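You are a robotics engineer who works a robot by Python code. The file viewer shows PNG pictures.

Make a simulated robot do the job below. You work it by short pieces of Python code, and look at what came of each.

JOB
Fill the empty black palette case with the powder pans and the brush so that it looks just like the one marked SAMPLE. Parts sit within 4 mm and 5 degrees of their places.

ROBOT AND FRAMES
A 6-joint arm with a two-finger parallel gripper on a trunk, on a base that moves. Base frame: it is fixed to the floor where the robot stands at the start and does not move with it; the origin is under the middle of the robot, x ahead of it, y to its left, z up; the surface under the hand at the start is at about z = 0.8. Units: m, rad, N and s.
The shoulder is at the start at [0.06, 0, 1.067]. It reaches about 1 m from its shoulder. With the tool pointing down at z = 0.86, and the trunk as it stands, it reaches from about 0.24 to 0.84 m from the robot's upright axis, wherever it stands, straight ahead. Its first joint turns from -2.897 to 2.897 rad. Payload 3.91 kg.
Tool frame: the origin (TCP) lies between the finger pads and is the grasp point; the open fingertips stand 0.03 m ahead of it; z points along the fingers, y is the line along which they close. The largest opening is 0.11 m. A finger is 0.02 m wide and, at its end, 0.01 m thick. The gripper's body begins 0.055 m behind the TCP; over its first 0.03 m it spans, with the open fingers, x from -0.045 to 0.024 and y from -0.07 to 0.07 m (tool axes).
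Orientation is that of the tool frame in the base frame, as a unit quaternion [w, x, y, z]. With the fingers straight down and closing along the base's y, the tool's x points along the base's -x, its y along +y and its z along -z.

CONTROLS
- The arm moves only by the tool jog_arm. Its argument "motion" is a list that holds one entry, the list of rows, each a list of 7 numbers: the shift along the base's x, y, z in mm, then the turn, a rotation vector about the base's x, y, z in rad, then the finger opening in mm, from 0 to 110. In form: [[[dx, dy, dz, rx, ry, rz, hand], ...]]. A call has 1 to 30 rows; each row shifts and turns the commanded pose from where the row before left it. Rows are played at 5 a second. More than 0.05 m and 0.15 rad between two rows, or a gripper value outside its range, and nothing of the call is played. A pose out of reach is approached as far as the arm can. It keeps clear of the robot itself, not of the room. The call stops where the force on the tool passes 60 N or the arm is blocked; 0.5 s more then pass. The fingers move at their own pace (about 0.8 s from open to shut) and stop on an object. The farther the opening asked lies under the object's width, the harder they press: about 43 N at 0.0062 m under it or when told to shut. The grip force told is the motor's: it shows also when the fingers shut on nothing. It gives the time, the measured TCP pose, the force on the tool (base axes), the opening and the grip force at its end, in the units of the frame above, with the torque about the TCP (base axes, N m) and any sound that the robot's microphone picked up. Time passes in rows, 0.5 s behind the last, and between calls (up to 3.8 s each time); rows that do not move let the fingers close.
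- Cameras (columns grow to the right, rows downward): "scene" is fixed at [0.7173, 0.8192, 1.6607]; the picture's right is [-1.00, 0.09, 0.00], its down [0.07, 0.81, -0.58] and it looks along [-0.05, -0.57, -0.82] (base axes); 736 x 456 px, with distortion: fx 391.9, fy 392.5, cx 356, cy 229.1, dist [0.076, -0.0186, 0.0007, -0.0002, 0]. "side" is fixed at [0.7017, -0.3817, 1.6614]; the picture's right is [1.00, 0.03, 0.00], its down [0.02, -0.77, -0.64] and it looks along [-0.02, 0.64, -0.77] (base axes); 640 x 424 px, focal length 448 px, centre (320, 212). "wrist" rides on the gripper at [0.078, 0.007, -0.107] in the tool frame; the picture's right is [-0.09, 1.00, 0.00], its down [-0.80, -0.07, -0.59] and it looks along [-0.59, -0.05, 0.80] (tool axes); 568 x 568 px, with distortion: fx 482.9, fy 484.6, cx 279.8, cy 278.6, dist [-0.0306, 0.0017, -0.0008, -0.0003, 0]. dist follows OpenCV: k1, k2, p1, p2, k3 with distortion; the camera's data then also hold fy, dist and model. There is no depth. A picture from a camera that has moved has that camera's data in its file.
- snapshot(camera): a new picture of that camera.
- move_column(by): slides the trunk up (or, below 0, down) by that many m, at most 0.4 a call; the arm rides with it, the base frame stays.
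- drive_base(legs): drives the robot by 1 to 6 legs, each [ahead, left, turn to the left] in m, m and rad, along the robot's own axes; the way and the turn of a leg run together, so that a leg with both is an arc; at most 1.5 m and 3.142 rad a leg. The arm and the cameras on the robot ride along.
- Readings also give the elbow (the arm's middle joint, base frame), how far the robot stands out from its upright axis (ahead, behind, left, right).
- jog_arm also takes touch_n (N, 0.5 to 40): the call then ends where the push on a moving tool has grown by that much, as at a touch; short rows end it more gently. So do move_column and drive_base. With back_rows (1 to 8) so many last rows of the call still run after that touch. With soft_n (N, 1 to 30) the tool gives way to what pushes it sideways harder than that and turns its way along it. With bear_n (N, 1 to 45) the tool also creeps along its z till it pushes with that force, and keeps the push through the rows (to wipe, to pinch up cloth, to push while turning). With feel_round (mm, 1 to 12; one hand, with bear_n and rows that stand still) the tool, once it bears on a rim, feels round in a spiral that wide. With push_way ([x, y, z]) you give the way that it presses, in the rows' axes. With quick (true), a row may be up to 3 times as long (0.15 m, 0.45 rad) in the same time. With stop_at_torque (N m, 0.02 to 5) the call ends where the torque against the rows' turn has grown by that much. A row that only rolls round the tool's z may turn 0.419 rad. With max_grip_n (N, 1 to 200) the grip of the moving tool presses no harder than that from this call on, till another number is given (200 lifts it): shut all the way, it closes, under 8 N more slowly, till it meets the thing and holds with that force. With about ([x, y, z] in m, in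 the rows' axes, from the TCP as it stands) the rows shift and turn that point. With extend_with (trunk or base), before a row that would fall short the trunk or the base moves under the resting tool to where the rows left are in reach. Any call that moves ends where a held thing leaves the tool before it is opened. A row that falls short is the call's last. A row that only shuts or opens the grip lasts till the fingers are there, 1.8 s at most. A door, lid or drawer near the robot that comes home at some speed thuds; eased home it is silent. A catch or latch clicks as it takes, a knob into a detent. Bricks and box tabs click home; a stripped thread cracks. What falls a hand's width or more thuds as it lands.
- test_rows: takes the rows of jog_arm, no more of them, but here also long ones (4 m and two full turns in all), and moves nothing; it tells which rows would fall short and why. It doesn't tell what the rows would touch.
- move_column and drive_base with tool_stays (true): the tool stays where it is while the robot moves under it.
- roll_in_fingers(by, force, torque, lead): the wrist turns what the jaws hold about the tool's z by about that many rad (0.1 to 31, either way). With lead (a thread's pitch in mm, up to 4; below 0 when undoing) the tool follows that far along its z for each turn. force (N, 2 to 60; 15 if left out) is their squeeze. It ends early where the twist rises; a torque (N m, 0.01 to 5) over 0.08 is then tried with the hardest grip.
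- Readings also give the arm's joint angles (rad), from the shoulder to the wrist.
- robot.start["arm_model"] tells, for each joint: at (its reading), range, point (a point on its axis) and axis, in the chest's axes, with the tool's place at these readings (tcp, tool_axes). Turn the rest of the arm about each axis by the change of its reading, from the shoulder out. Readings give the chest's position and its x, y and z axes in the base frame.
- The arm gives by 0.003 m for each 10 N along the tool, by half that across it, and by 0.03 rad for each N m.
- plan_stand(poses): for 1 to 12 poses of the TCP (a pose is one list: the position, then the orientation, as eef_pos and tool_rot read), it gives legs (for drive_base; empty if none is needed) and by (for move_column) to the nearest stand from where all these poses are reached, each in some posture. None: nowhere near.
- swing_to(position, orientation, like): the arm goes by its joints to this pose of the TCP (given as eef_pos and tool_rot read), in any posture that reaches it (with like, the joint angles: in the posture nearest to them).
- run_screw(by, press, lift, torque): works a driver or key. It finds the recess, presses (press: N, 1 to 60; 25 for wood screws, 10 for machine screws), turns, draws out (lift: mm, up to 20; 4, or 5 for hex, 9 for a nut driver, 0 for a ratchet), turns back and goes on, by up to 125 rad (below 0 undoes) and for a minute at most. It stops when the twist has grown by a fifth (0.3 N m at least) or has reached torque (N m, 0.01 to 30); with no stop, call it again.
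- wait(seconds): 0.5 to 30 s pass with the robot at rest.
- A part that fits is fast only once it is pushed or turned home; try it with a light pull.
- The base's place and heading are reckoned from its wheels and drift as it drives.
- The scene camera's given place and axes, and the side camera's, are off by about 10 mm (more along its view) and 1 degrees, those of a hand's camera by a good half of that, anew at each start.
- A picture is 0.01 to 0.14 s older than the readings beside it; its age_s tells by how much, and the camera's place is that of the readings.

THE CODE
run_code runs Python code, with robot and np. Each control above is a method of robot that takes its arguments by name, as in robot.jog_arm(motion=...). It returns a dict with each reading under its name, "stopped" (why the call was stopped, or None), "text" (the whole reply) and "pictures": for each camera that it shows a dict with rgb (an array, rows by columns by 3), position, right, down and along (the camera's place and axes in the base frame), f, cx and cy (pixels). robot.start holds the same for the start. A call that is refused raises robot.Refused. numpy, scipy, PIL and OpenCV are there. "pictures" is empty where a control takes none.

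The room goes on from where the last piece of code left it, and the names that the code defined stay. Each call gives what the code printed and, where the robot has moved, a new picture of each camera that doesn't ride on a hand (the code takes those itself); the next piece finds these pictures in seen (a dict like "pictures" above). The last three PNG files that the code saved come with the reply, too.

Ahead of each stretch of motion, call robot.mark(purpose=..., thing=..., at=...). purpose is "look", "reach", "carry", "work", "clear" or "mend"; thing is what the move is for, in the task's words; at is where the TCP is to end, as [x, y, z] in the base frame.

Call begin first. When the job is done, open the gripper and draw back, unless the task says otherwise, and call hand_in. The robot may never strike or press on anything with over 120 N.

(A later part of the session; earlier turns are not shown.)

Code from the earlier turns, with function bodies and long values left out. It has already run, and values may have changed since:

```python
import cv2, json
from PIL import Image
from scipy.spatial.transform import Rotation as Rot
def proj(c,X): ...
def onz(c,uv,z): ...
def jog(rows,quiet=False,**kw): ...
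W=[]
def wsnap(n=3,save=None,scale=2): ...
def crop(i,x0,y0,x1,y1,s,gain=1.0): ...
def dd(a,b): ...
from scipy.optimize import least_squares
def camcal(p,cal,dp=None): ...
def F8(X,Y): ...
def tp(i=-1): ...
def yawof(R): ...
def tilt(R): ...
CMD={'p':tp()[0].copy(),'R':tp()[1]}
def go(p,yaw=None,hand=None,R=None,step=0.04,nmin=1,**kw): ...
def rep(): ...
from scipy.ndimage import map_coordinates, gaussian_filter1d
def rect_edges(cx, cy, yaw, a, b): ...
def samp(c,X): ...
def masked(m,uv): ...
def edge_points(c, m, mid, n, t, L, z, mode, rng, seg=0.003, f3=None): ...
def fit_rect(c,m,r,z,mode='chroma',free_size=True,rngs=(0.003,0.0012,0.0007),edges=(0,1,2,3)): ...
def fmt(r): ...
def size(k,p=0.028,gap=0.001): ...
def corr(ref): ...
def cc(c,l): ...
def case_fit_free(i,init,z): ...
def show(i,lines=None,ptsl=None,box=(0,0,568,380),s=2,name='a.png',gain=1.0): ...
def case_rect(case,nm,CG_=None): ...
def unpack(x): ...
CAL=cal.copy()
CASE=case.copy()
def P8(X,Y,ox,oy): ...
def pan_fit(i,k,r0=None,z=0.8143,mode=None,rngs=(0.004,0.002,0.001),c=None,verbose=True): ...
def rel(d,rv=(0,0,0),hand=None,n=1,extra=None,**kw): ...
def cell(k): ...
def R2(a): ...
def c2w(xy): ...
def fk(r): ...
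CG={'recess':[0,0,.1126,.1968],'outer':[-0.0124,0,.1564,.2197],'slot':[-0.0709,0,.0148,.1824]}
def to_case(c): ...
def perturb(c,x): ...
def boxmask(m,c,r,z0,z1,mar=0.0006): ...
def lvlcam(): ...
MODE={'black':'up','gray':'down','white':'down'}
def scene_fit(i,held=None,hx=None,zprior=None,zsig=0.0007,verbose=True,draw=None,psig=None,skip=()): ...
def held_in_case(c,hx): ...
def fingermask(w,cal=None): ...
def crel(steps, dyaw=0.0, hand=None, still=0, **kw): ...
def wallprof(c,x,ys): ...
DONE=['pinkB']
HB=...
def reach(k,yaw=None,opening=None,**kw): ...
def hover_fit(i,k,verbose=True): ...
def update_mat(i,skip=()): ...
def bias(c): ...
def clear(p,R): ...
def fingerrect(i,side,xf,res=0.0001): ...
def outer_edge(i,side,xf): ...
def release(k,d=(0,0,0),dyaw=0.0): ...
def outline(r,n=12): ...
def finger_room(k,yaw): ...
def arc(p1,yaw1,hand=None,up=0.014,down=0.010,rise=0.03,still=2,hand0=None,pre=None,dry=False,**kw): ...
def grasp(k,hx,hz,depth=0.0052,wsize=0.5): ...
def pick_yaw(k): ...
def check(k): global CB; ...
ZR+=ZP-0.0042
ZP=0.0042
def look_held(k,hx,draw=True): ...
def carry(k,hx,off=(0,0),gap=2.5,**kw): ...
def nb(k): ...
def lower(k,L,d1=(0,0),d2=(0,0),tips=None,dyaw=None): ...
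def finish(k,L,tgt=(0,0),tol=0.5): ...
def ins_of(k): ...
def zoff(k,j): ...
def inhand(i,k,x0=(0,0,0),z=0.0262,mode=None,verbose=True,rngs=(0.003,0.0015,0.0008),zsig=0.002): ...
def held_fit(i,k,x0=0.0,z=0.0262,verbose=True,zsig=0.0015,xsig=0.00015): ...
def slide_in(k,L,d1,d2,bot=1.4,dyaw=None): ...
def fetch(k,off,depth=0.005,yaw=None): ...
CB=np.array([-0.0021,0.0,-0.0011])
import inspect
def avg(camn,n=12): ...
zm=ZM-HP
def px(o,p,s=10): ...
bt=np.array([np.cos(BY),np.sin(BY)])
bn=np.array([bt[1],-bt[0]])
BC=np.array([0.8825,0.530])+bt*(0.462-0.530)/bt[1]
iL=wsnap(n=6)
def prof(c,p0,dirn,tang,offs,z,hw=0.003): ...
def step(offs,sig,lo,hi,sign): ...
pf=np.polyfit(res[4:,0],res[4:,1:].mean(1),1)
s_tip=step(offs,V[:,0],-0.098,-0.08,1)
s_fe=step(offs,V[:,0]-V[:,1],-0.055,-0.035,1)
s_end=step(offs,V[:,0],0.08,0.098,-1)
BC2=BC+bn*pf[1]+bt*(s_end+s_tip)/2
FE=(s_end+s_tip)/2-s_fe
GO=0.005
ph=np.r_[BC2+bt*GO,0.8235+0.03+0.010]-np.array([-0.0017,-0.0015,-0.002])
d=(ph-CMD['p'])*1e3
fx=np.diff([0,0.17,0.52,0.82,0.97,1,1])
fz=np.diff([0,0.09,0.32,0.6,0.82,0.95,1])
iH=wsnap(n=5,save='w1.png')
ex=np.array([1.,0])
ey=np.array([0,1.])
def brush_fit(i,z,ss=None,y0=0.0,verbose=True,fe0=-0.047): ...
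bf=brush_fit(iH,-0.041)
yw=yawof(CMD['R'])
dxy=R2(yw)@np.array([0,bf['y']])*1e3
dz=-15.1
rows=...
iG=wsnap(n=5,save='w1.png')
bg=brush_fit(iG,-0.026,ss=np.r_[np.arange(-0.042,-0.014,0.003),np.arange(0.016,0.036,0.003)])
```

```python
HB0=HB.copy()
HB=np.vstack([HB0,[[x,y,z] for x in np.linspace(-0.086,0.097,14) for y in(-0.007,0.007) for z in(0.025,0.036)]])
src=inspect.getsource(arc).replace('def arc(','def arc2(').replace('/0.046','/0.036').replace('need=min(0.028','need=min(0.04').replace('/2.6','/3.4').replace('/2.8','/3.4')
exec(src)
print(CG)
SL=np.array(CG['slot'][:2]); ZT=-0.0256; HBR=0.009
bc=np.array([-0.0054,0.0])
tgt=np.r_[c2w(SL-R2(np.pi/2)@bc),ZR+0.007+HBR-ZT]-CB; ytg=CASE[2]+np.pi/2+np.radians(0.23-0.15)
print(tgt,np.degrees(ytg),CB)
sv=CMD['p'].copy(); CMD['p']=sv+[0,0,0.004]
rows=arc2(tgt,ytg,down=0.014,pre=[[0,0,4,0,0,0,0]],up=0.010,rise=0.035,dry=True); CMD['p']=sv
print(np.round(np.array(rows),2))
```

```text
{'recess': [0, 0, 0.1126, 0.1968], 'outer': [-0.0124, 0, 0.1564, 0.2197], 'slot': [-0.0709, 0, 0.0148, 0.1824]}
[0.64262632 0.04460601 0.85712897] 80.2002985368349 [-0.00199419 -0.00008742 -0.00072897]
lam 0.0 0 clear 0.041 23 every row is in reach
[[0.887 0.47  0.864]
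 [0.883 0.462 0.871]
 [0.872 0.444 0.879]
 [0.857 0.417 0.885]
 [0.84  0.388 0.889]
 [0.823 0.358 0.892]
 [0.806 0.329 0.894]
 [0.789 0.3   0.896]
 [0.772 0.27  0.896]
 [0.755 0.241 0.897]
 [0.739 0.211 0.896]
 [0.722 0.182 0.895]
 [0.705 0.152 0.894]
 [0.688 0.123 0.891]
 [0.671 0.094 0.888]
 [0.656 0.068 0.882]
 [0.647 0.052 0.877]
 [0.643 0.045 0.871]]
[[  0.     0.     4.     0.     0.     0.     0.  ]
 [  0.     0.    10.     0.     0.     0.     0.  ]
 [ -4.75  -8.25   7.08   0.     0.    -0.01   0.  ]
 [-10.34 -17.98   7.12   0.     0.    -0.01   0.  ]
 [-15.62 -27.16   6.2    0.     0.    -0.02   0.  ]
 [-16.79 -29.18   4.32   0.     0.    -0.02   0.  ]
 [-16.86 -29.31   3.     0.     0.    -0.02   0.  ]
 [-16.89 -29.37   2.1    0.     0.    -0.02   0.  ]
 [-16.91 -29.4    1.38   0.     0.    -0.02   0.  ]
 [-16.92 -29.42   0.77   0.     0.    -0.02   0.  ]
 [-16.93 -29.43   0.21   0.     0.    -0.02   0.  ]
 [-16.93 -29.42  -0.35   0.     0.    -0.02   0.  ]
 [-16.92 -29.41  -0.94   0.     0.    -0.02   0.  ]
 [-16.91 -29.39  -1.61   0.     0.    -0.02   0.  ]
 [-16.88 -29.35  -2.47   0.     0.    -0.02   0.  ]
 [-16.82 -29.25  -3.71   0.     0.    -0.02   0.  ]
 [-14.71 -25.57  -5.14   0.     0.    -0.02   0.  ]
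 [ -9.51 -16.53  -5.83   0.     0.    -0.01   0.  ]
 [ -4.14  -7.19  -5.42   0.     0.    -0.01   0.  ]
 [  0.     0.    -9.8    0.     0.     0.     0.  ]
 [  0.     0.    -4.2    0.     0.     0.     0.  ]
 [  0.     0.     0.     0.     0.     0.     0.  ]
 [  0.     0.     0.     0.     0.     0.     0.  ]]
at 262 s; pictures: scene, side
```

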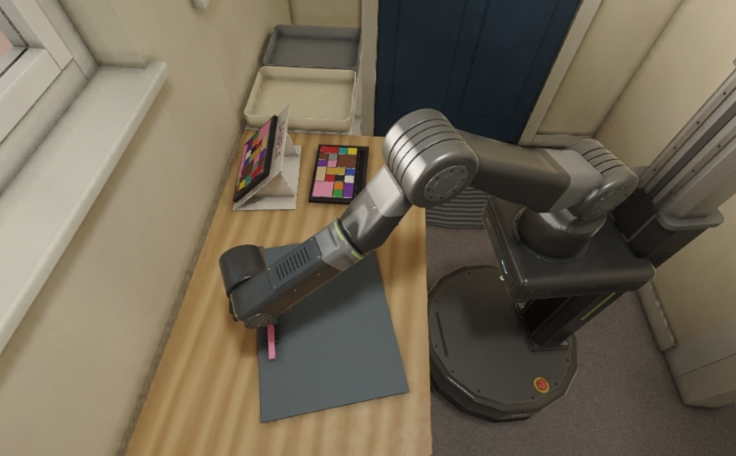

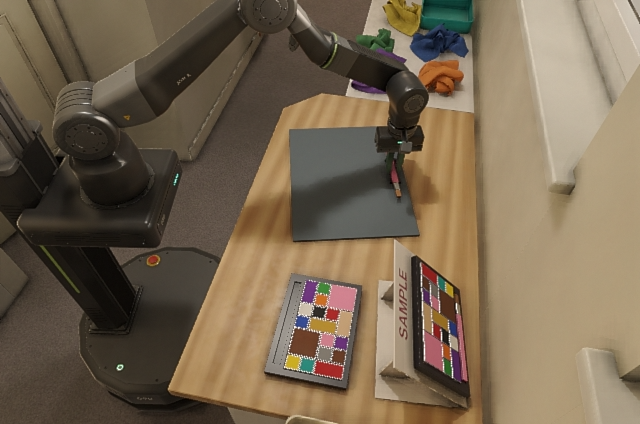

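```python
robot.mark(purpose="carry",thing="brush",at=[float(tgt[0]+CB[0]),float(tgt[1]+CB[1]),float(ZR+ZP+0.0305)])
CMD['p']=sv+[0,0,0.004]
arc2(tgt,ytg,down=0.014,pre=[[0,0,4,0,0,0,0]],up=0.010,rise=0.035)
SS=np.r_[np.arange(-0.042,-0.012,0.002)]
def look_brush():
    i=wsnap(n=5); b=brush_fit(i,ZT,ss=SS)
    hx=np.array([b['fe']+0.0002+FE,b['y'],b['yaw'],0.15,0.0135,ZT-0.009,ZT]); hx[0]=0.0
    c,sn=scene_fit(i,'brush',hx,zprior=(W[i]['eef'][2]+tp(i)[0][2]+CMD['p'][2]+CB[2])/3,zsig=0.001,draw='w1.png')
    Rl=c['tR']@np.diag([-1,1,-1.]); xc=b['fe']+0.0002+FE
    pts=np.array([c['tp']+Rl@np.array([xc+s,b['y']+b['yaw']*(xc+s),ZT-HBR]) for s in(-0.09,0,0.09)])
    print('>> bristle end / middle / handle end, underside, off slot:',np.round((pts-[[SL[0],-0.09,0],[SL[0],0,0],[SL[0],0.09,0]])*1e3,2).tolist(),'yaw %.2f'%np.degrees(yawof(c['tR'])+b['yaw']-np.pi/2),'tips %.2f'%((c['tp'][2]-0.03)*1e3),'bias',np.round(bias(c)*1e3,2))
    return dict(i=i,b=b,c=c,pts=pts,off=(pts[1,:2]-SL)*1e3,yaw=yawof(c['tR'])+b['yaw']-np.pi/2,tips=(c['tp'][2]-0.03)*1e3,sn=sn)
LB=look_brush(); rep()
```

```text
t 267.7 pos [0.6418, 0.0453, 0.8561] yaw 80.51 rot [-0.002, -0.646, 0.763, 0.002] F [0.6, -0.2, 0.1] T [0.03, -0.03, 0.01] w 0.012 gf 13.7 stop None
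    ['mean force: [0.03, 0.08, -0.26]']
brush: y 0.02 yaw -0.14 width 13.47 (n 15, res 0.01) ferrule x -47.59
tool in case [-71.21   4.91  42.16] yaw 90.48 tilt [0.18 0.22] sd [0.17 0.35 0.3 ] zprior 41.21 
    pinkB off cell [0.6  1.02] yaw 0.14 [0, 2]
    tan off cell [0.62 0.52] yaw -0.15 [0, 3]
    orange off cell [0.83 0.95] yaw 0.77 [1, 2]
    redS off cell [0.95 1.3 ] yaw 0.02 [0, 1, 2, 3]
    black off cell [1.18 0.23] yaw 0.12 [0, 1, 2, 3]
    gold off cell [0.88 0.6 ] yaw 0.03 [0, 2, 3]
    pinkS off cell [0.97 0.66] yaw 0.01 [0, 3]
    white off cell [0.94 0.75] yaw 1.59 [1, 2]
    blue off cell [0.2 0.5] yaw -0.20 [0, 1, 2, 3]
    brownB off cell [0.71 0.65] yaw 0.00 [0, 1, 3]
>> bristle end / middle / handle end, underside, off slot: [[0.1, -0.28, 7.26], [-0.43, -0.28, 7.54], [-0.96, -0.28, 7.82]] yaw 0.34 tips 12.16 bias [-2.38 -0.52 -0.17]
tool [0.6416 0.0446 0.8555] yaw 80.41 tilt [0.08 0.2 ] | minus cmd [-1.03 -0.05 -1.6 ] [0.08 0.2  0.21] | eef-tool [0.2  0.74 0.58]
at 268 s; pictures: scene, side, w1.png
```

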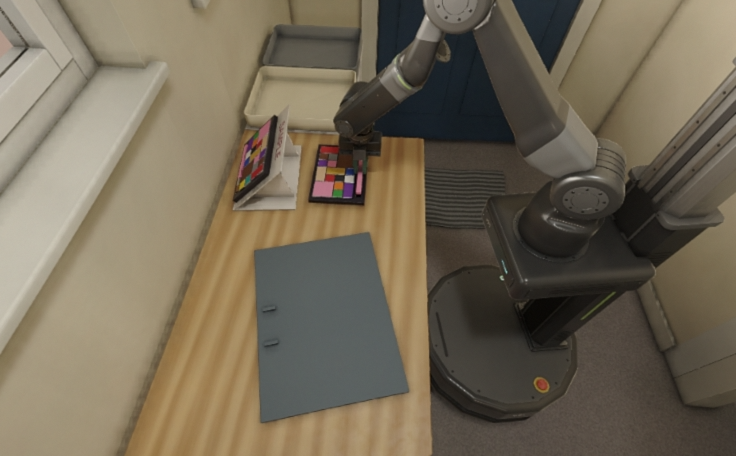

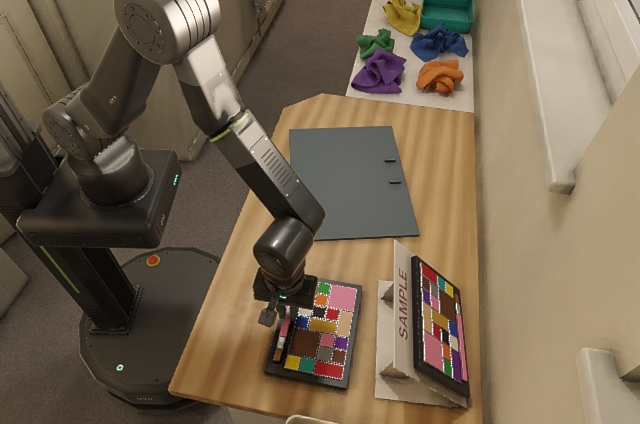

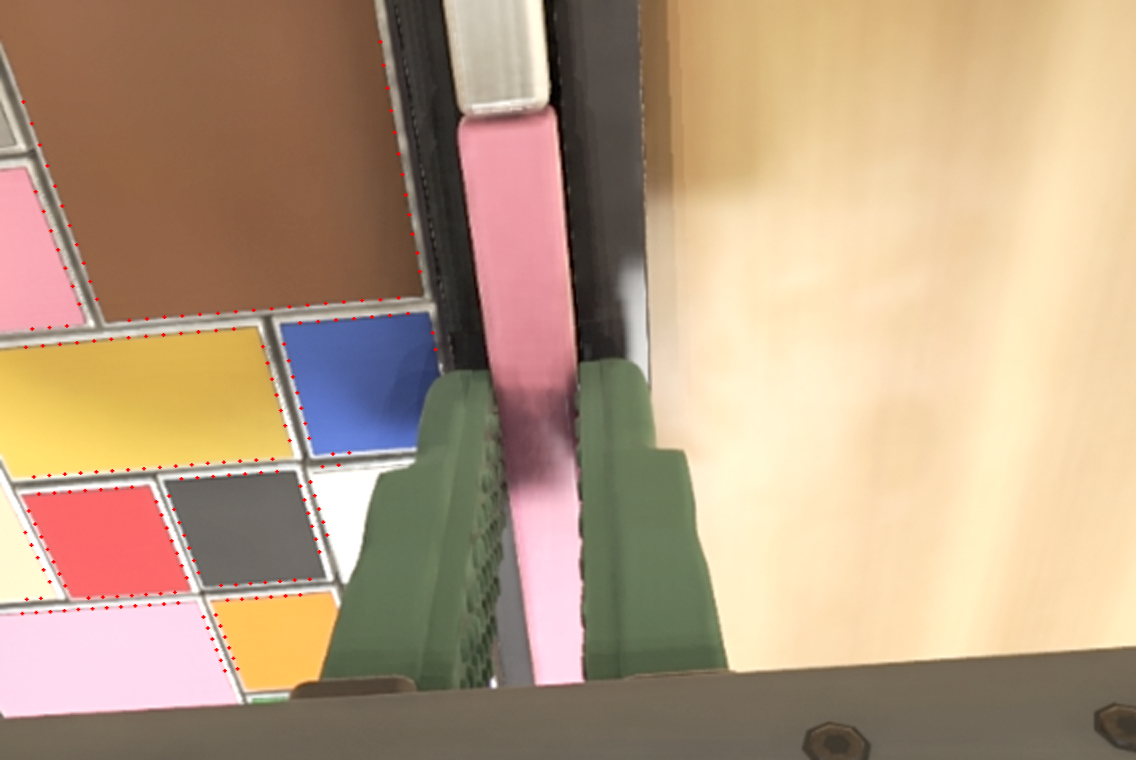

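```python
def edges_chk(LB,draw=True):
    c=LB['c']; offs=np.arange(-0.003,0.003,0.00005); out=[]
    for y in np.arange(-0.052,-0.005,0.004):
        V=prof(c,np.array([-0.0906,y]),-ex,ey,offs,0.0,hw=0.002); o=step(offs,V.mean(1),-0.002,0.002,1)
        V=prof(c,np.array([-0.0635,y]),ex,ey,offs,0.0,hw=0.002); g=gaussian_filter1d(V.mean(1),3); j=np.argmax(np.where(abs(offs)<0.0012,g,0))
        out.append((y,-o,offs[j]))
    out=np.array(out); print(np.round(out.T*1e3,2))
    for j in (1,2): p_=np.polyfit(out[:,0],out[:,j],1); print('edge',j,'offset at y=-30: %.2f'%(np.polyval(p_,-0.03)*1e3),'case yaw in fit %.2f'%-np.degrees(p_[0]))
    if draw:
        Ls=[proj(c,np.array([[x,y,0] for y in np.linspace(-0.06,0.06,13)])) for x in(-0.0906,-0.0784,-0.0634)]
        im0=crop(LB['i'],170,0,350,350,4,2.2); show(LB['i'],lines=Ls,box=(170,0,350,350),s=4,name='a.png',gain=2.2)
        Image.fromarray(np.hstack([im0,np.array(Image.open('a.png'))])).save('a.png')
edges_chk(LB)
```

```text
[[-52.   -48.   -44.   -40.   -36.   -32.   -28.   -24.   -20.   -16.   -12.    -8.  ]
 [  0.57   0.55   0.58   0.68   0.55   0.59   0.46   0.38   0.38   0.28   0.21   0.19]
 [ -1.1   -1.05  -1.05  -0.75  -1.05  -1.15  -1.2   -1.15  -1.1   -1.2   -1.2   -1.2 ]]
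edge 1 offset at y=-30: 0.45 case yaw in fit 0.58
edge 2 offset at y=-30: -1.10 case yaw in fit 0.28
at 268 s; pictures: a.png
```

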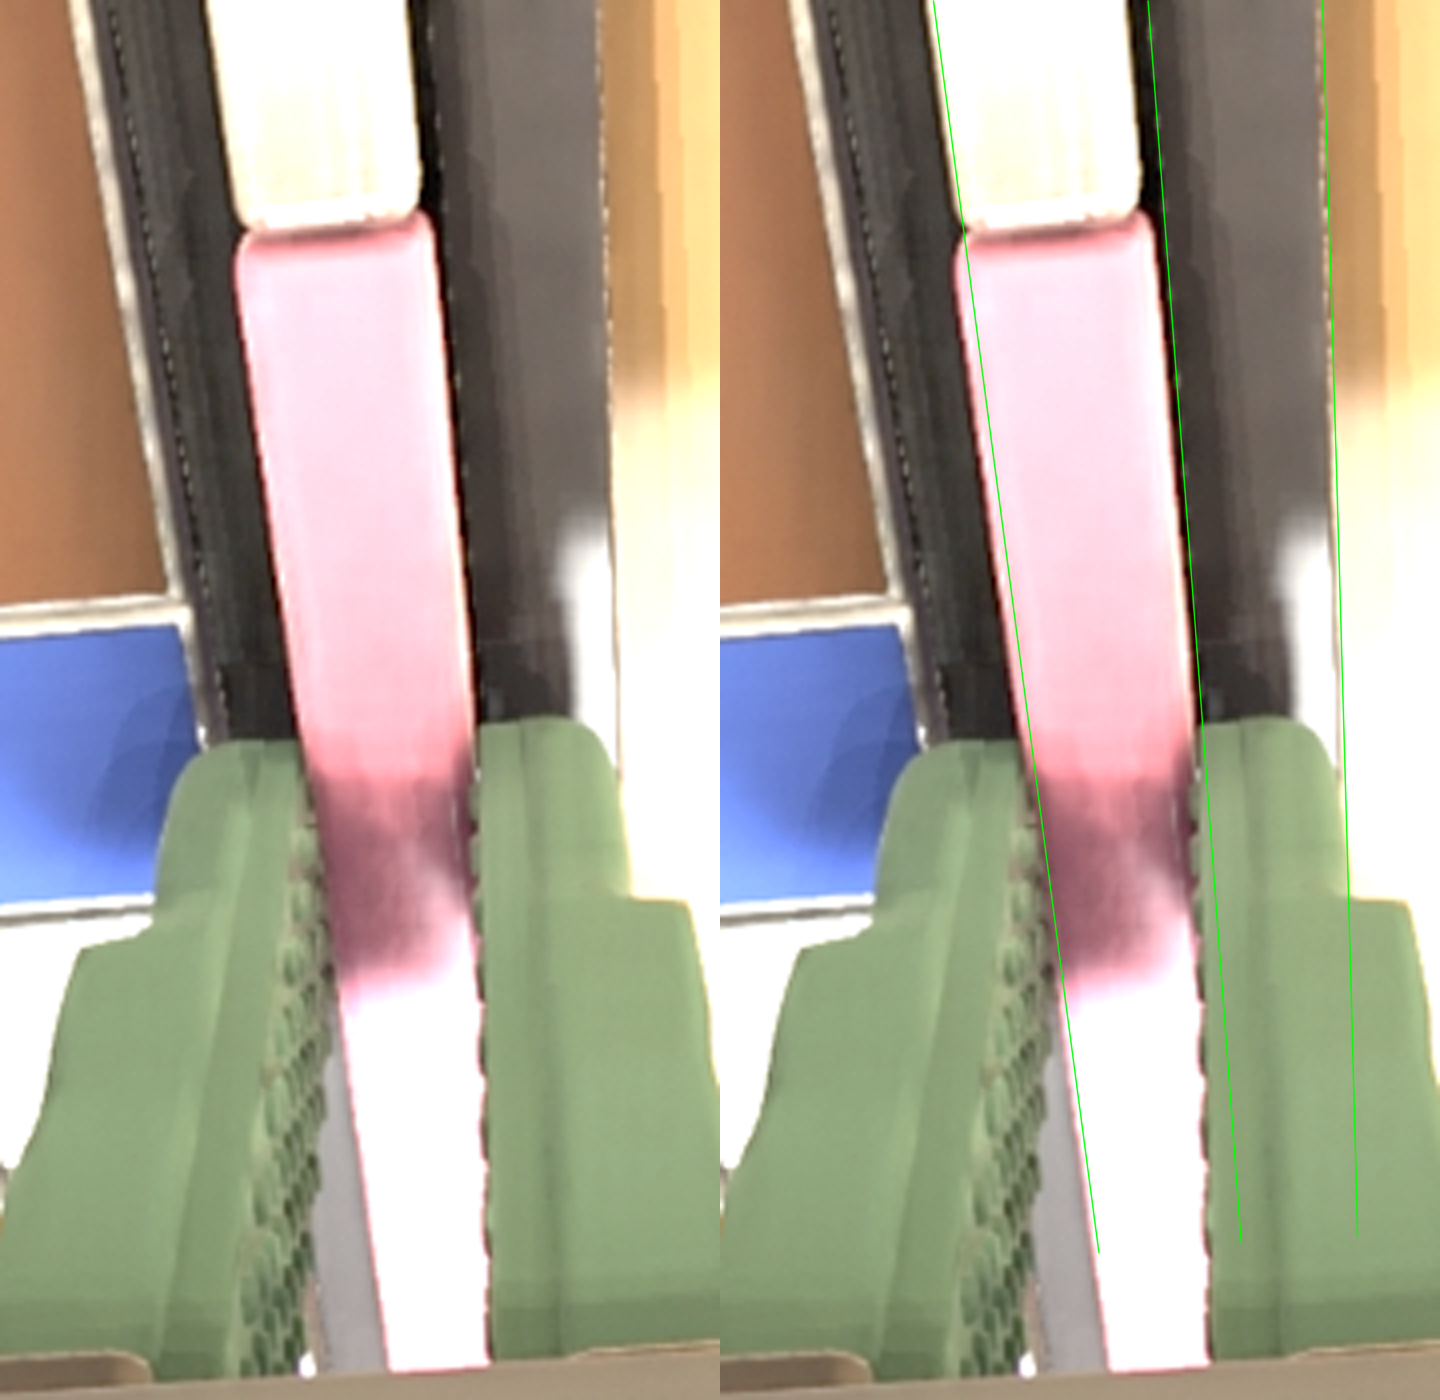

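```python
def glint(LB,x0,ys,rng=0.0009,hw=0.003):
    c=LB['c']; offs=np.arange(-0.002,0.002,0.00005); out=[]
    for y in ys:
        V=prof(c,np.array([x0,y]),ex,ey,offs,0.0,hw=hw).min(1); g=-gaussian_filter1d(V,4,order=2,mode='nearest'); j=np.argmax(np.where(abs(offs)<rng,g,-9))
        out.append((y,offs[j],g[j]))
    out=np.array(out); p_=np.polyfit(out[:,0],out[:,1],1)
    print(x0,np.round(out[:,1]*1e3,2),'offset at y=-30: %.2f'%(np.polyval(p_,-0.03)*1e3),'case yaw in fit %.2f'%-np.degrees(p_[0])); return p_
glint(LB,-0.0785,np.arange(-0.054,-0.025,0.003),rng=0.0006); glint(LB,-0.0563,np.arange(-0.054,-0.012,0.003));
# the same lines in the last view of the yellow pan, for reference
i_=iL-1; c_,sn_=scene_fit(i_,verbose=False,zprior=ZR+0.0353); Lr=dict(c=c_)
glint(Lr,-0.0785,np.arange(-0.085,0.0,0.008)); glint(Lr,-0.0635,np.arange(-0.085,0.0,0.008)); 
Image.fromarray(crop(i_,200,60,568,170,4,1.6)).save('a.png')
```

```text
-0.0785 [-0.05 -0.   -0.05 -0.05 -0.1  -0.05 -0.   -0.   -0.05 -0.05] offset at y=-30: -0.04 case yaw in fit -0.01
-0.0563 [ 0.75  0.75 -0.75  0.75  0.75  0.75  0.75 -0.05  0.75  0.75  0.8   0.8   0.8  -0.75] offset at y=-30: 0.47 case yaw in fit 0.23
-0.0785 [-0.1  -0.1  -0.15 -0.2  -0.25 -0.25 -0.25 -0.25 -0.3  -0.3  -0.25] offset at y=-30: -0.25 case yaw in fit 0.14
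-0.0635 [0.3  0.45 0.4  0.45 0.45 0.5  0.55 0.5  0.6  0.6  0.6 ] offset at y=-30: 0.54 case yaw in fit -0.19
at 268 s; pictures: a.png
```

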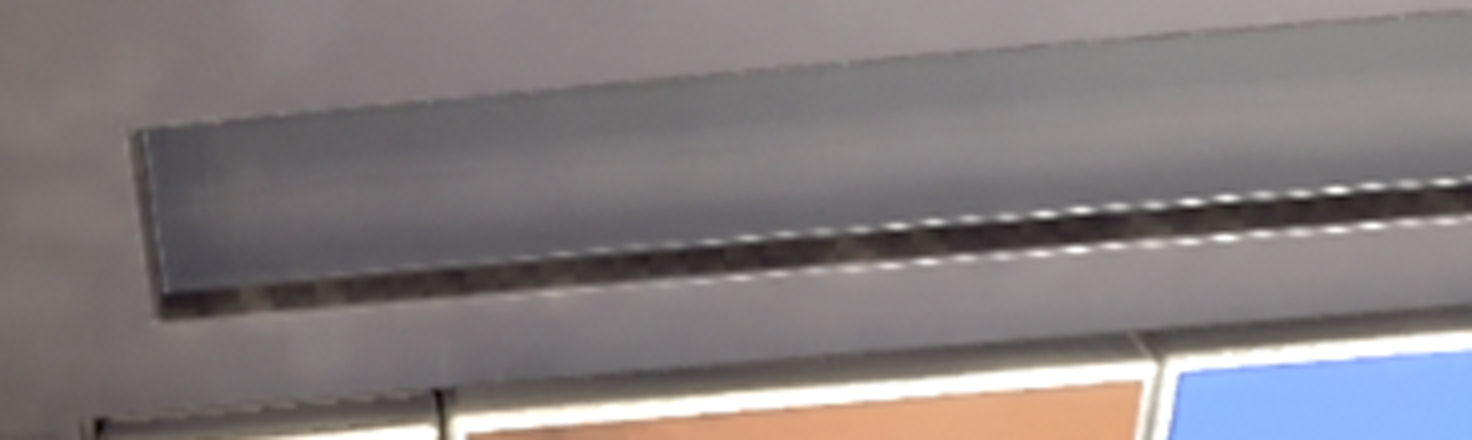

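```python
dz=5.6-LB['tips']
crel([(0.35,0.1,dz*0.3),(0,0,dz*0.4),(0,0,dz*0.2),(0,0,dz*0.1)],dyaw=np.radians(-0.28),still=2,touch_n=4.0)
LB=look_brush(); glint(LB,-0.0785,np.arange(-0.054,-0.025,0.003),rng=0.0006);
```

```text
t 269.1 pos [0.6428, 0.0436, 0.8476] yaw 79.86 rot [-0.001, -0.642, 0.767, 0.001] F [0.6, -0.1, -1.0] T [-0.04, -0.02, 0.01] w 0.012 gf 13.5 stop None
    ['mean force: [0.06, 0.18, 0.13]']
brush: y -0.01 yaw -0.17 width 13.43 (n 15, res 0.01) ferrule x -47.60
tool in case [-70.16   4.51  34.95] yaw 90.11 tilt [0.39 0.25] sd [0.22 0.34 0.42] zprior 33.64 
    pinkB off cell [0.58 0.97] yaw 0.20 [0, 2]
    tan off cell [0.6  0.55] yaw -0.05 [0, 3]
    orange off cell [0.82 0.82] yaw 1.08 [1, 2]
    redS off cell [0.95 1.23] yaw 0.27 [0, 1, 2, 3]
    black off cell [1.21 0.1 ] yaw 0.04 [0, 1, 2, 3]
    gold off cell [0.99 0.5 ] yaw 0.17 [0, 2, 3]
    pinkS off cell [1.   0.55] yaw 0.00 [0, 3]
    white off cell [0.97 0.6 ] yaw 1.53 [1, 2]
    blue off cell [0.31 0.32] yaw -0.04 [1, 2, 3]
    brownB off cell [0.06 1.4 ] yaw -2.81 [0, 1, 3]
>> bristle end / middle / handle end, underside, off slot: [[0.5, -0.56, -0.31], [0.6, -0.56, 0.31], [0.7, -0.56, 0.93]] yaw -0.06 tips 4.95 bias [-1.77 -1.13 -0.83]
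-0.0785 [ 0.3   0.3   0.2  -0.2   0.25  0.3   0.3   0.2   0.15  0.15] offset at y=-30: 0.18 case yaw in fit 0.10
at 269 s; pictures: scene, side, w1.png
```

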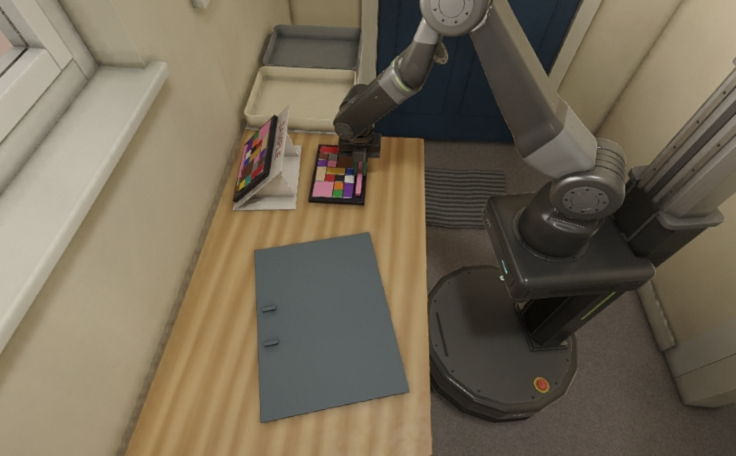

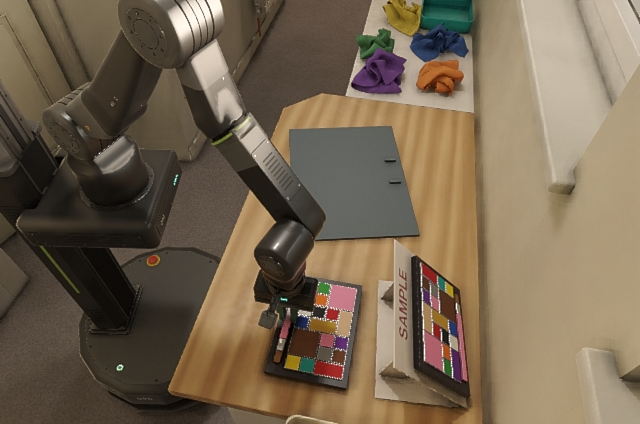

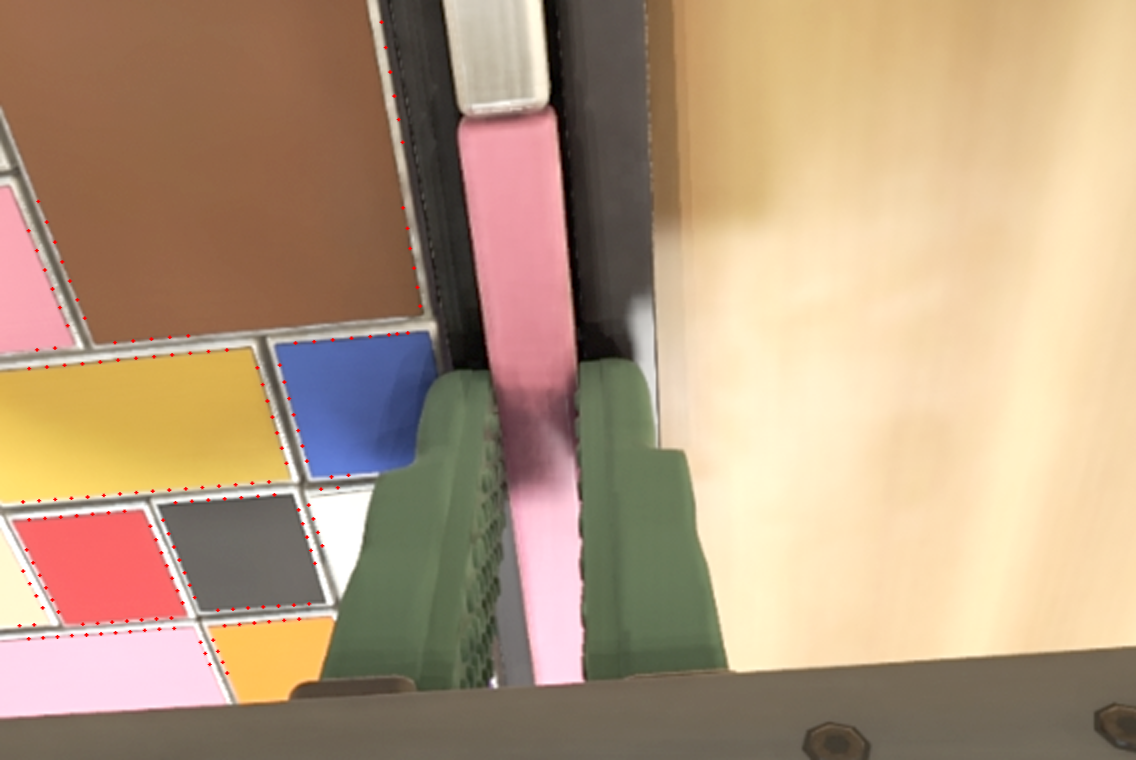

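```python
hxb=np.array([0,0,0,0.15,0.0135,ZT-0.009,ZT])
cp,snp=scene_fit(LB['i']-1,'brush',hxb,zprior=ZR+0.0415,zsig=0.001,verbose=False)
REF={n_:snp[n_][0] for n_ in('redS','black','gold','pinkS','blue','brownB')}
def refit(i,c0,w=None):
    m=fingermask(W[i]['w']); boxmask(m,lvlcam(),hxb[:5],hxb[5],hxb[6]); x=np.zeros(6)
    for rng in (0.001,0.0007):
        c=perturb(c0,x); Ls=[]
        for n_,p_ in REF.items():
            md=MODE.get(n_,'chroma'); ins=0 if md=='down' else 0.002; a,b=size(n_); E=rect_edges(*p_,a-ins,b-ins)
            for j in range(4):
                z=ZP-(0 if ins else 0.0003); e=edge_points(c,m,*E[j],z,md,rng)
                if len(e)>=2: Ls.append((E[j],e,z))
        f=lambda y:np.concatenate([(onz(perturb(c0,y),e,z)[:,:2]-E_[0])@E_[1]/(0.00006*np.sqrt(len(e))) for E_,e,z in Ls]+[y[:3]/0.002,y[3:5]/0.004])
        s=least_squares(f,x,x_scale=1e-3,loss='soft_l1',f_scale=0.5); x=s.x
    c=perturb(c0,x); print('tool in case',np.round(c['tp']*1e3,2),'yaw %.2f'%np.degrees(yawof(c['tR'])),'tilt',tilt(Rot.from_matrix(c['tR'])),'cost %.1f'%s.cost)
    show(i,ptsl=[e for _,e,_ in Ls],name='w1.png',gain=1.3); return c
def brush_pts(c,b):
    Rl=c['tR']@np.diag([-1,1,-1.]); xc=b['fe']+0.0002+FE
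    pts=np.array([c['tp']+Rl@np.array([xc+s,b['y']+b['yaw']*(xc+s),ZT-HBR]) for s in(-0.09,0,0.09)])
    print(np.round((pts-[[SL[0],-0.09,0],[SL[0],0,0],[SL[0],0.09,0]])*1e3,2).tolist(),'tips %.2f'%((c['tp'][2]-0.03)*1e3)); return pts
c=refit(LB['i']-1,cp); c=refit(LB['i'],LB['c']); brush_pts(c,LB['b']); glint(dict(c=c),-0.0785,np.arange(-0.054,-0.025,0.003),rng=0.0006);
print(np.round(W[LB['i']]['eef']-W[LB['i']-1]['eef'],4), np.round(tp(LB['i'])[0]-tp(LB['i']-1)[0],4), tilt(tp(LB['i'])[1]))
```

```text
tool in case [-71.2    4.87  42.2 ] yaw 90.49 tilt [0.21 0.25] cost 4.3
tool in case [-70.38   4.69  35.23] yaw 89.98 tilt [0.25 0.23] cost 3.3
[[0.08, -0.46, 0.22], [0.38, -0.47, 0.61], [0.68, -0.47, 1.0]] tips 5.23
-0.0785 [-0.05 -0.05 -0.1  -0.55 -0.1  -0.   -0.   -0.1  -0.15 -0.15] offset at y=-30: -0.12 case yaw in fit -0.02
[ 0.001  -0.0017 -0.0085] [ 0.0011  0.0006 -0.0077] [0.19 0.21]
at 269 s; pictures: w1.png
```

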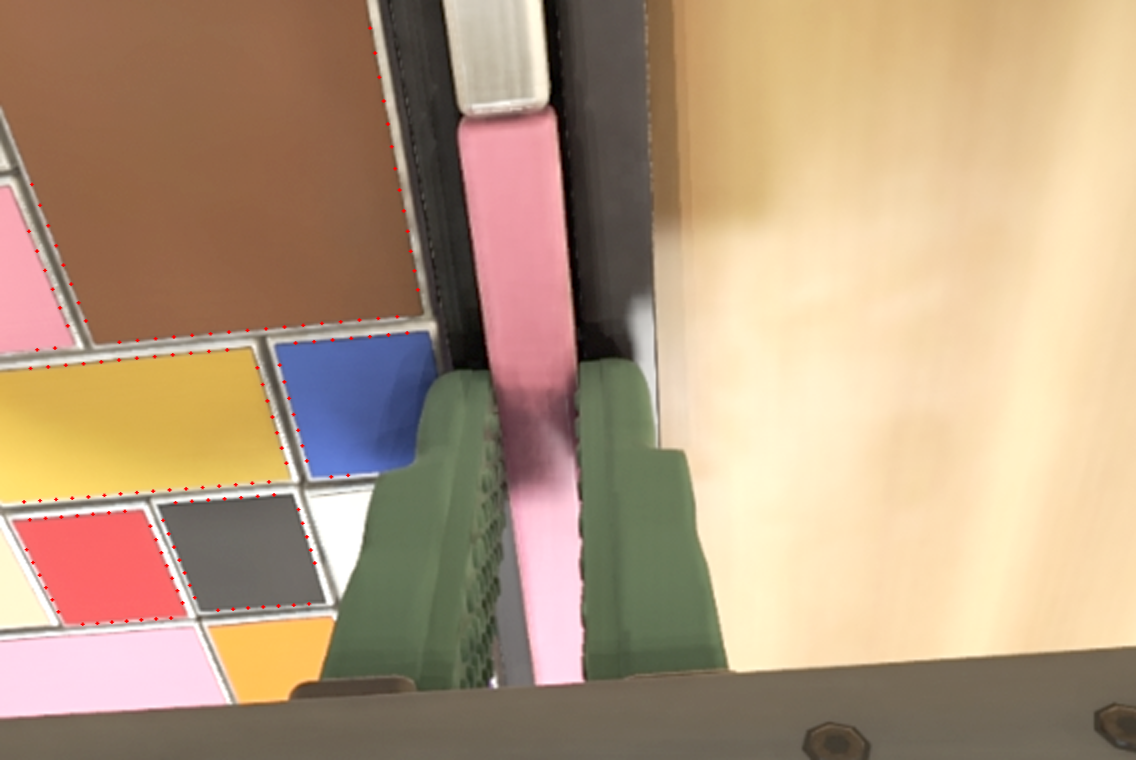

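```python
robot.mark(purpose="clear",thing="brush",at=[float(v) for v in CMD['p']+CB])
jog([[0,0,0,0,0,0,20]])
iR=wsnap(n=5); cR=refit(iR,c); DONE.append('brush')
offs=np.arange(-0.011,0.011,0.00005)
for z in (0.003,):
    res=[]
    for y in np.arange(-0.036,0.055,0.008):
        V=prof(cR,np.array([SL[0],y]),ex,ey,offs,z,hw=0.002); sig=V[:,0]-V[:,1]*0.6
        res.append((y,step(offs,sig,-0.0095,-0.0035,1),step(offs,sig,0.0035,0.0095,-1)))
    res=np.array(res); print(np.round(np.c_[res[:,0],res[:,1:].mean(1),res[:,2]-res[:,1]].T*1e3,2))
    o=np.arange(-0.008,0.008,0.00005); V=prof(cR,np.array([SL[0],-0.042]),ey,ex,o,z); print('ferrule edge y',(-0.042+step(o,V[:,0]-V[:,1],-0.006,0.006,1))*1e3)
```

```text
t 269.7 pos [0.6428, 0.0439, 0.8477] yaw 79.86 rot [-0.001, -0.642, 0.767, 0.002] F [1.1, 0.7, 0.2] T [-0.01, 0.01, 0.01] w 0.02 gf 0.0 stop None
    ['mean force: [-0.3, 0.14, -0.02]']
tool in case [-70.39   4.67  35.33] yaw 89.98 tilt [0.24 0.27] cost 3.1
[[-36.   -28.   -20.   -12.    -4.     4.    12.    20.    28.    36.    44.    52.  ]
 [  0.73   0.77   0.79   0.79   0.82   1.35   1.54   1.73   1.94   2.2    2.33   2.63]
 [ 14.07  14.05  14.09  14.12  13.95  11.68  12.11  12.22  11.75  11.41  11.11  10.72]]
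ferrule edge y -41.41739306176967
at 270 s; pictures: scene, side, w1.png
```

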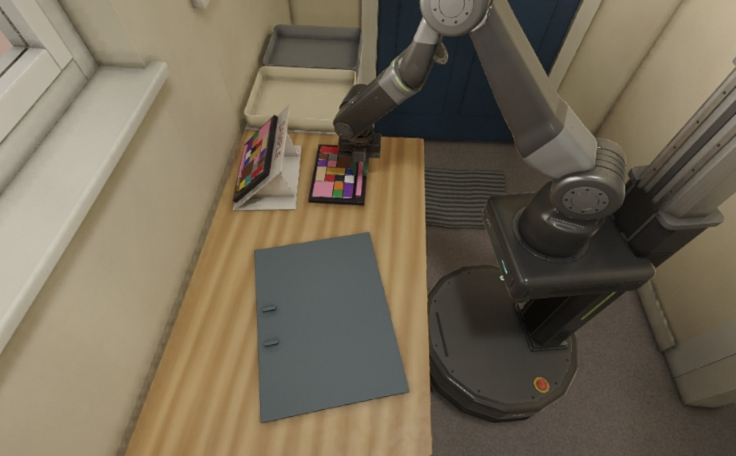

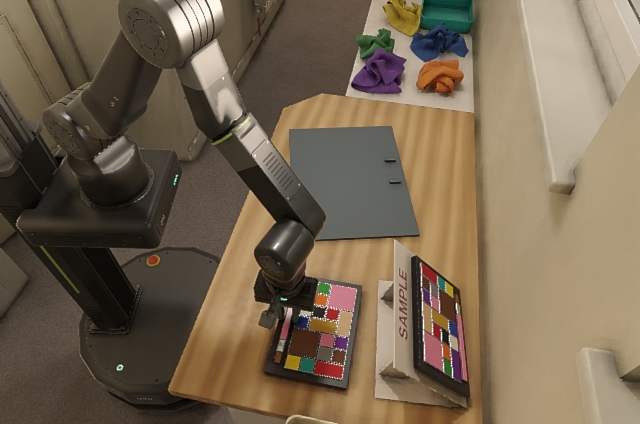

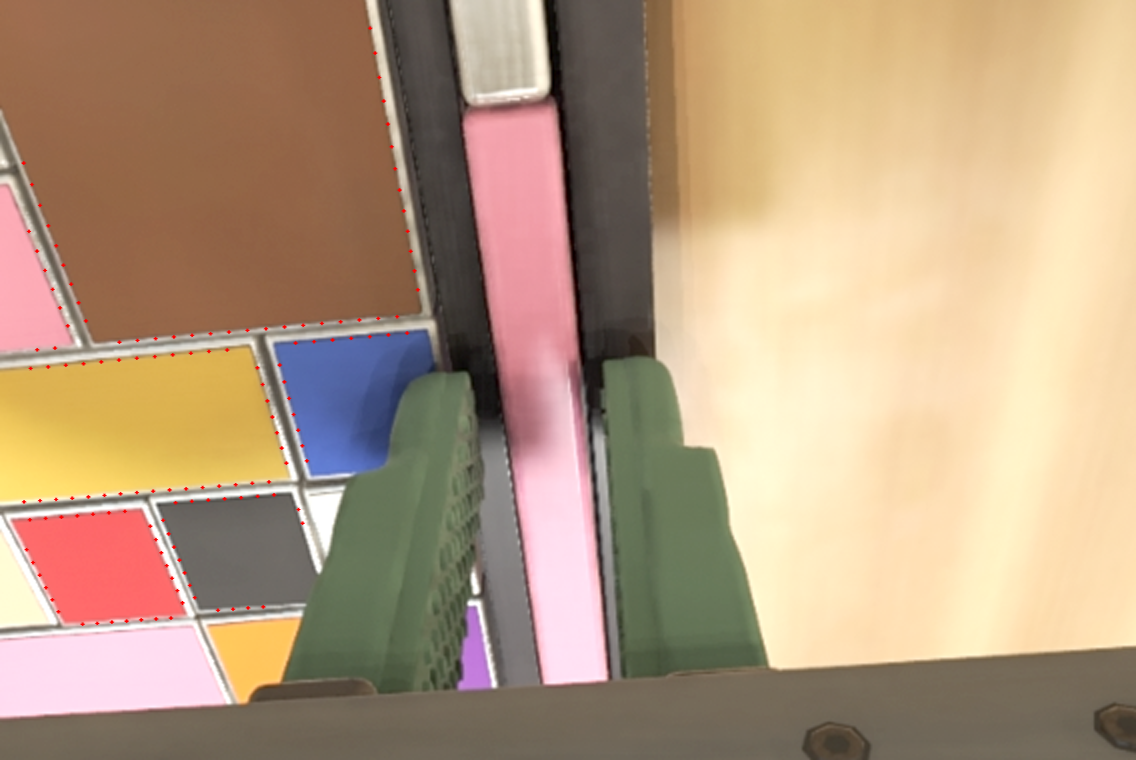

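```python
c2=dict(c); c2['rgb']=W[iR]['rgb']; cR=refit(iR,c2)
for z in (0.003,):
    res=[]
    for y in np.arange(-0.036,0.055,0.008):
        V=prof(cR,np.array([SL[0],y]),ex,ey,offs,z,hw=0.002); sig=V[:,0]-V[:,1]*0.85
        res.append((y,step(offs,sig,-0.0095,-0.0035,1),step(offs,sig,0.0035,0.0095,-1)))
    res=np.array(res); print(np.round(np.c_[res[:,0],res[:,1:].mean(1),res[:,2]-res[:,1]].T*1e3,2))
    o=np.arange(-0.008,0.008,0.00005); V=prof(cR,np.array([SL[0],-0.042]),ey,ex,o,z); print('ferrule edge y',(-0.042+step(o,V[:,0]-V[:,1],-0.006,0.006,1))*1e3)
Image.fromarray(crop(iR,190,0,340,345,4,1.4)).save('a.png')
```

```text
tool in case [-70.45   4.93  35.32] yaw 90.00 tilt [0.33 0.32] cost 3.5
[[-36.   -28.   -20.   -12.    -4.     4.    12.    20.    28.    36.    44.    52.  ]
 [  0.04   0.04  -0.    -0.04  -0.18  -0.04  -0.18  -0.23  -0.24  -0.24  -0.3   -0.29]
 [ 13.25  13.23  13.19  13.23  13.13  12.85  13.01  13.29  13.22  13.22  13.35  13.25]]
ferrule edge y -42.550287503212466
at 270 s; pictures: w1.png, a.png
```

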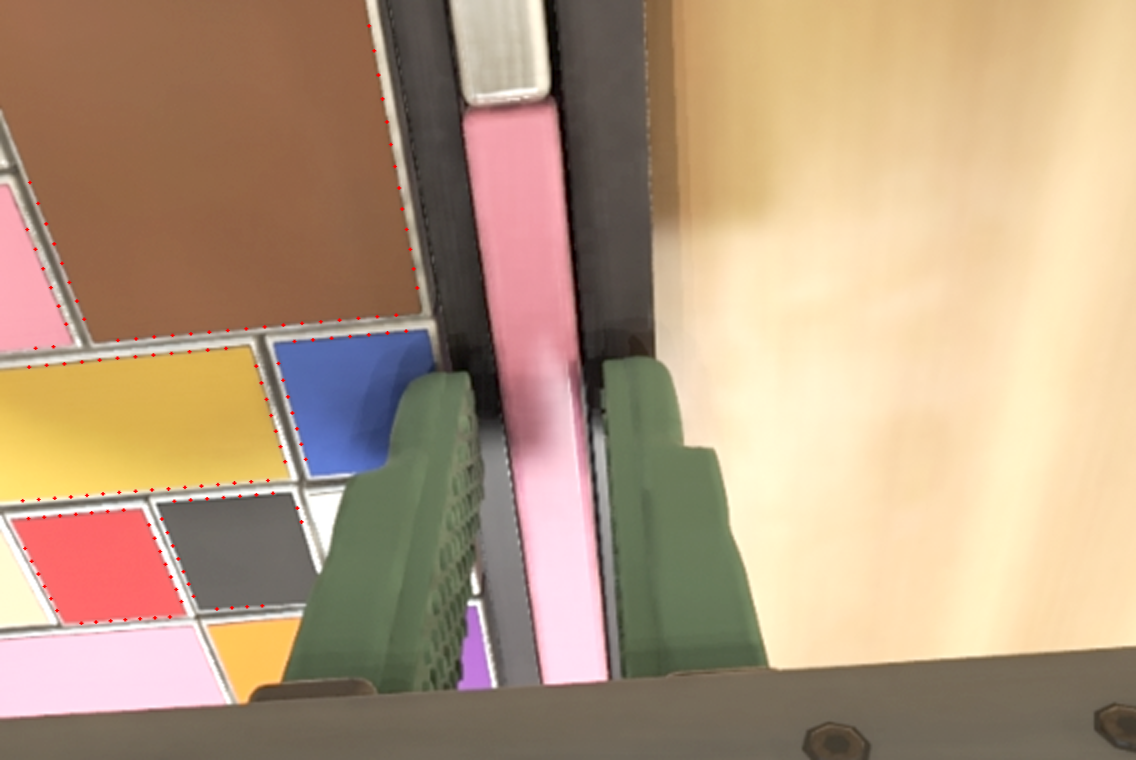

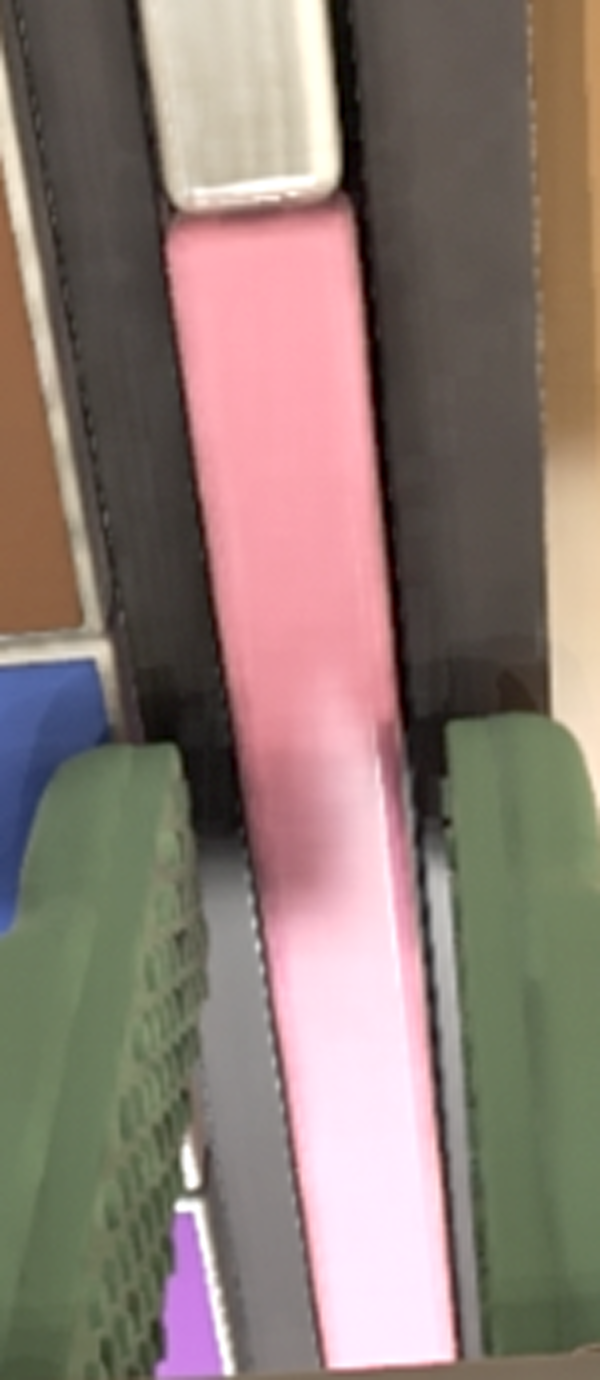

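```python
pe=np.r_[c2w(np.array([-0.06,-0.06])),1.0]
robot.mark(purpose="clear",thing="palette case",at=[float(v) for v in pe])
d=(pe-CB-CMD['p'])*1e3
fx=np.diff([0,0,0.1,0.35,0.65,0.9,1]); fz=np.diff([0,0.09,0.3,0.57,0.8,0.95,1])
rows=[[d[0]*a,d[1]*a,d[2]*b,0,0,0,h_] for a,b,h_ in zip(fx,fz,[20,60,110,110,110,110])]+[[0,0,0,0,0,0,110]]*2
txt=robot.test_rows(motion=[[[float(v) for v in r] for r in rows]])['text']; print(txt)
assert 'every row is in reach' in txt
jog(rows); CMD['p']=CMD['p']+d/1e3
iF=wsnap(n=6,save='w1.png')
Image.fromarray(crop(iF,60,0,400,350,3,1.2)).save('w1.png')
SC=avg('scene'); SD=avg('side')
Image.fromarray(cv2.resize(SC['rgb'][100:220,225:385],None,fx=8,fy=8,interpolation=cv2.INTER_CUBIC)).save('a.png')
```

```text
every row is in reach
t 271.6 pos [0.6419, -0.0227, 0.9991] yaw 80.02 rot [-0.002, -0.643, 0.766, 0.0] F [-0.5, 0.0, 1.0] T [0.0, 0.0, -0.01] w 0.1098 gf 0.2 stop None
    ['mean force: [-0.34, -0.34, 0.2]']
at 272 s; pictures: scene, side, w1.png, a.png
```

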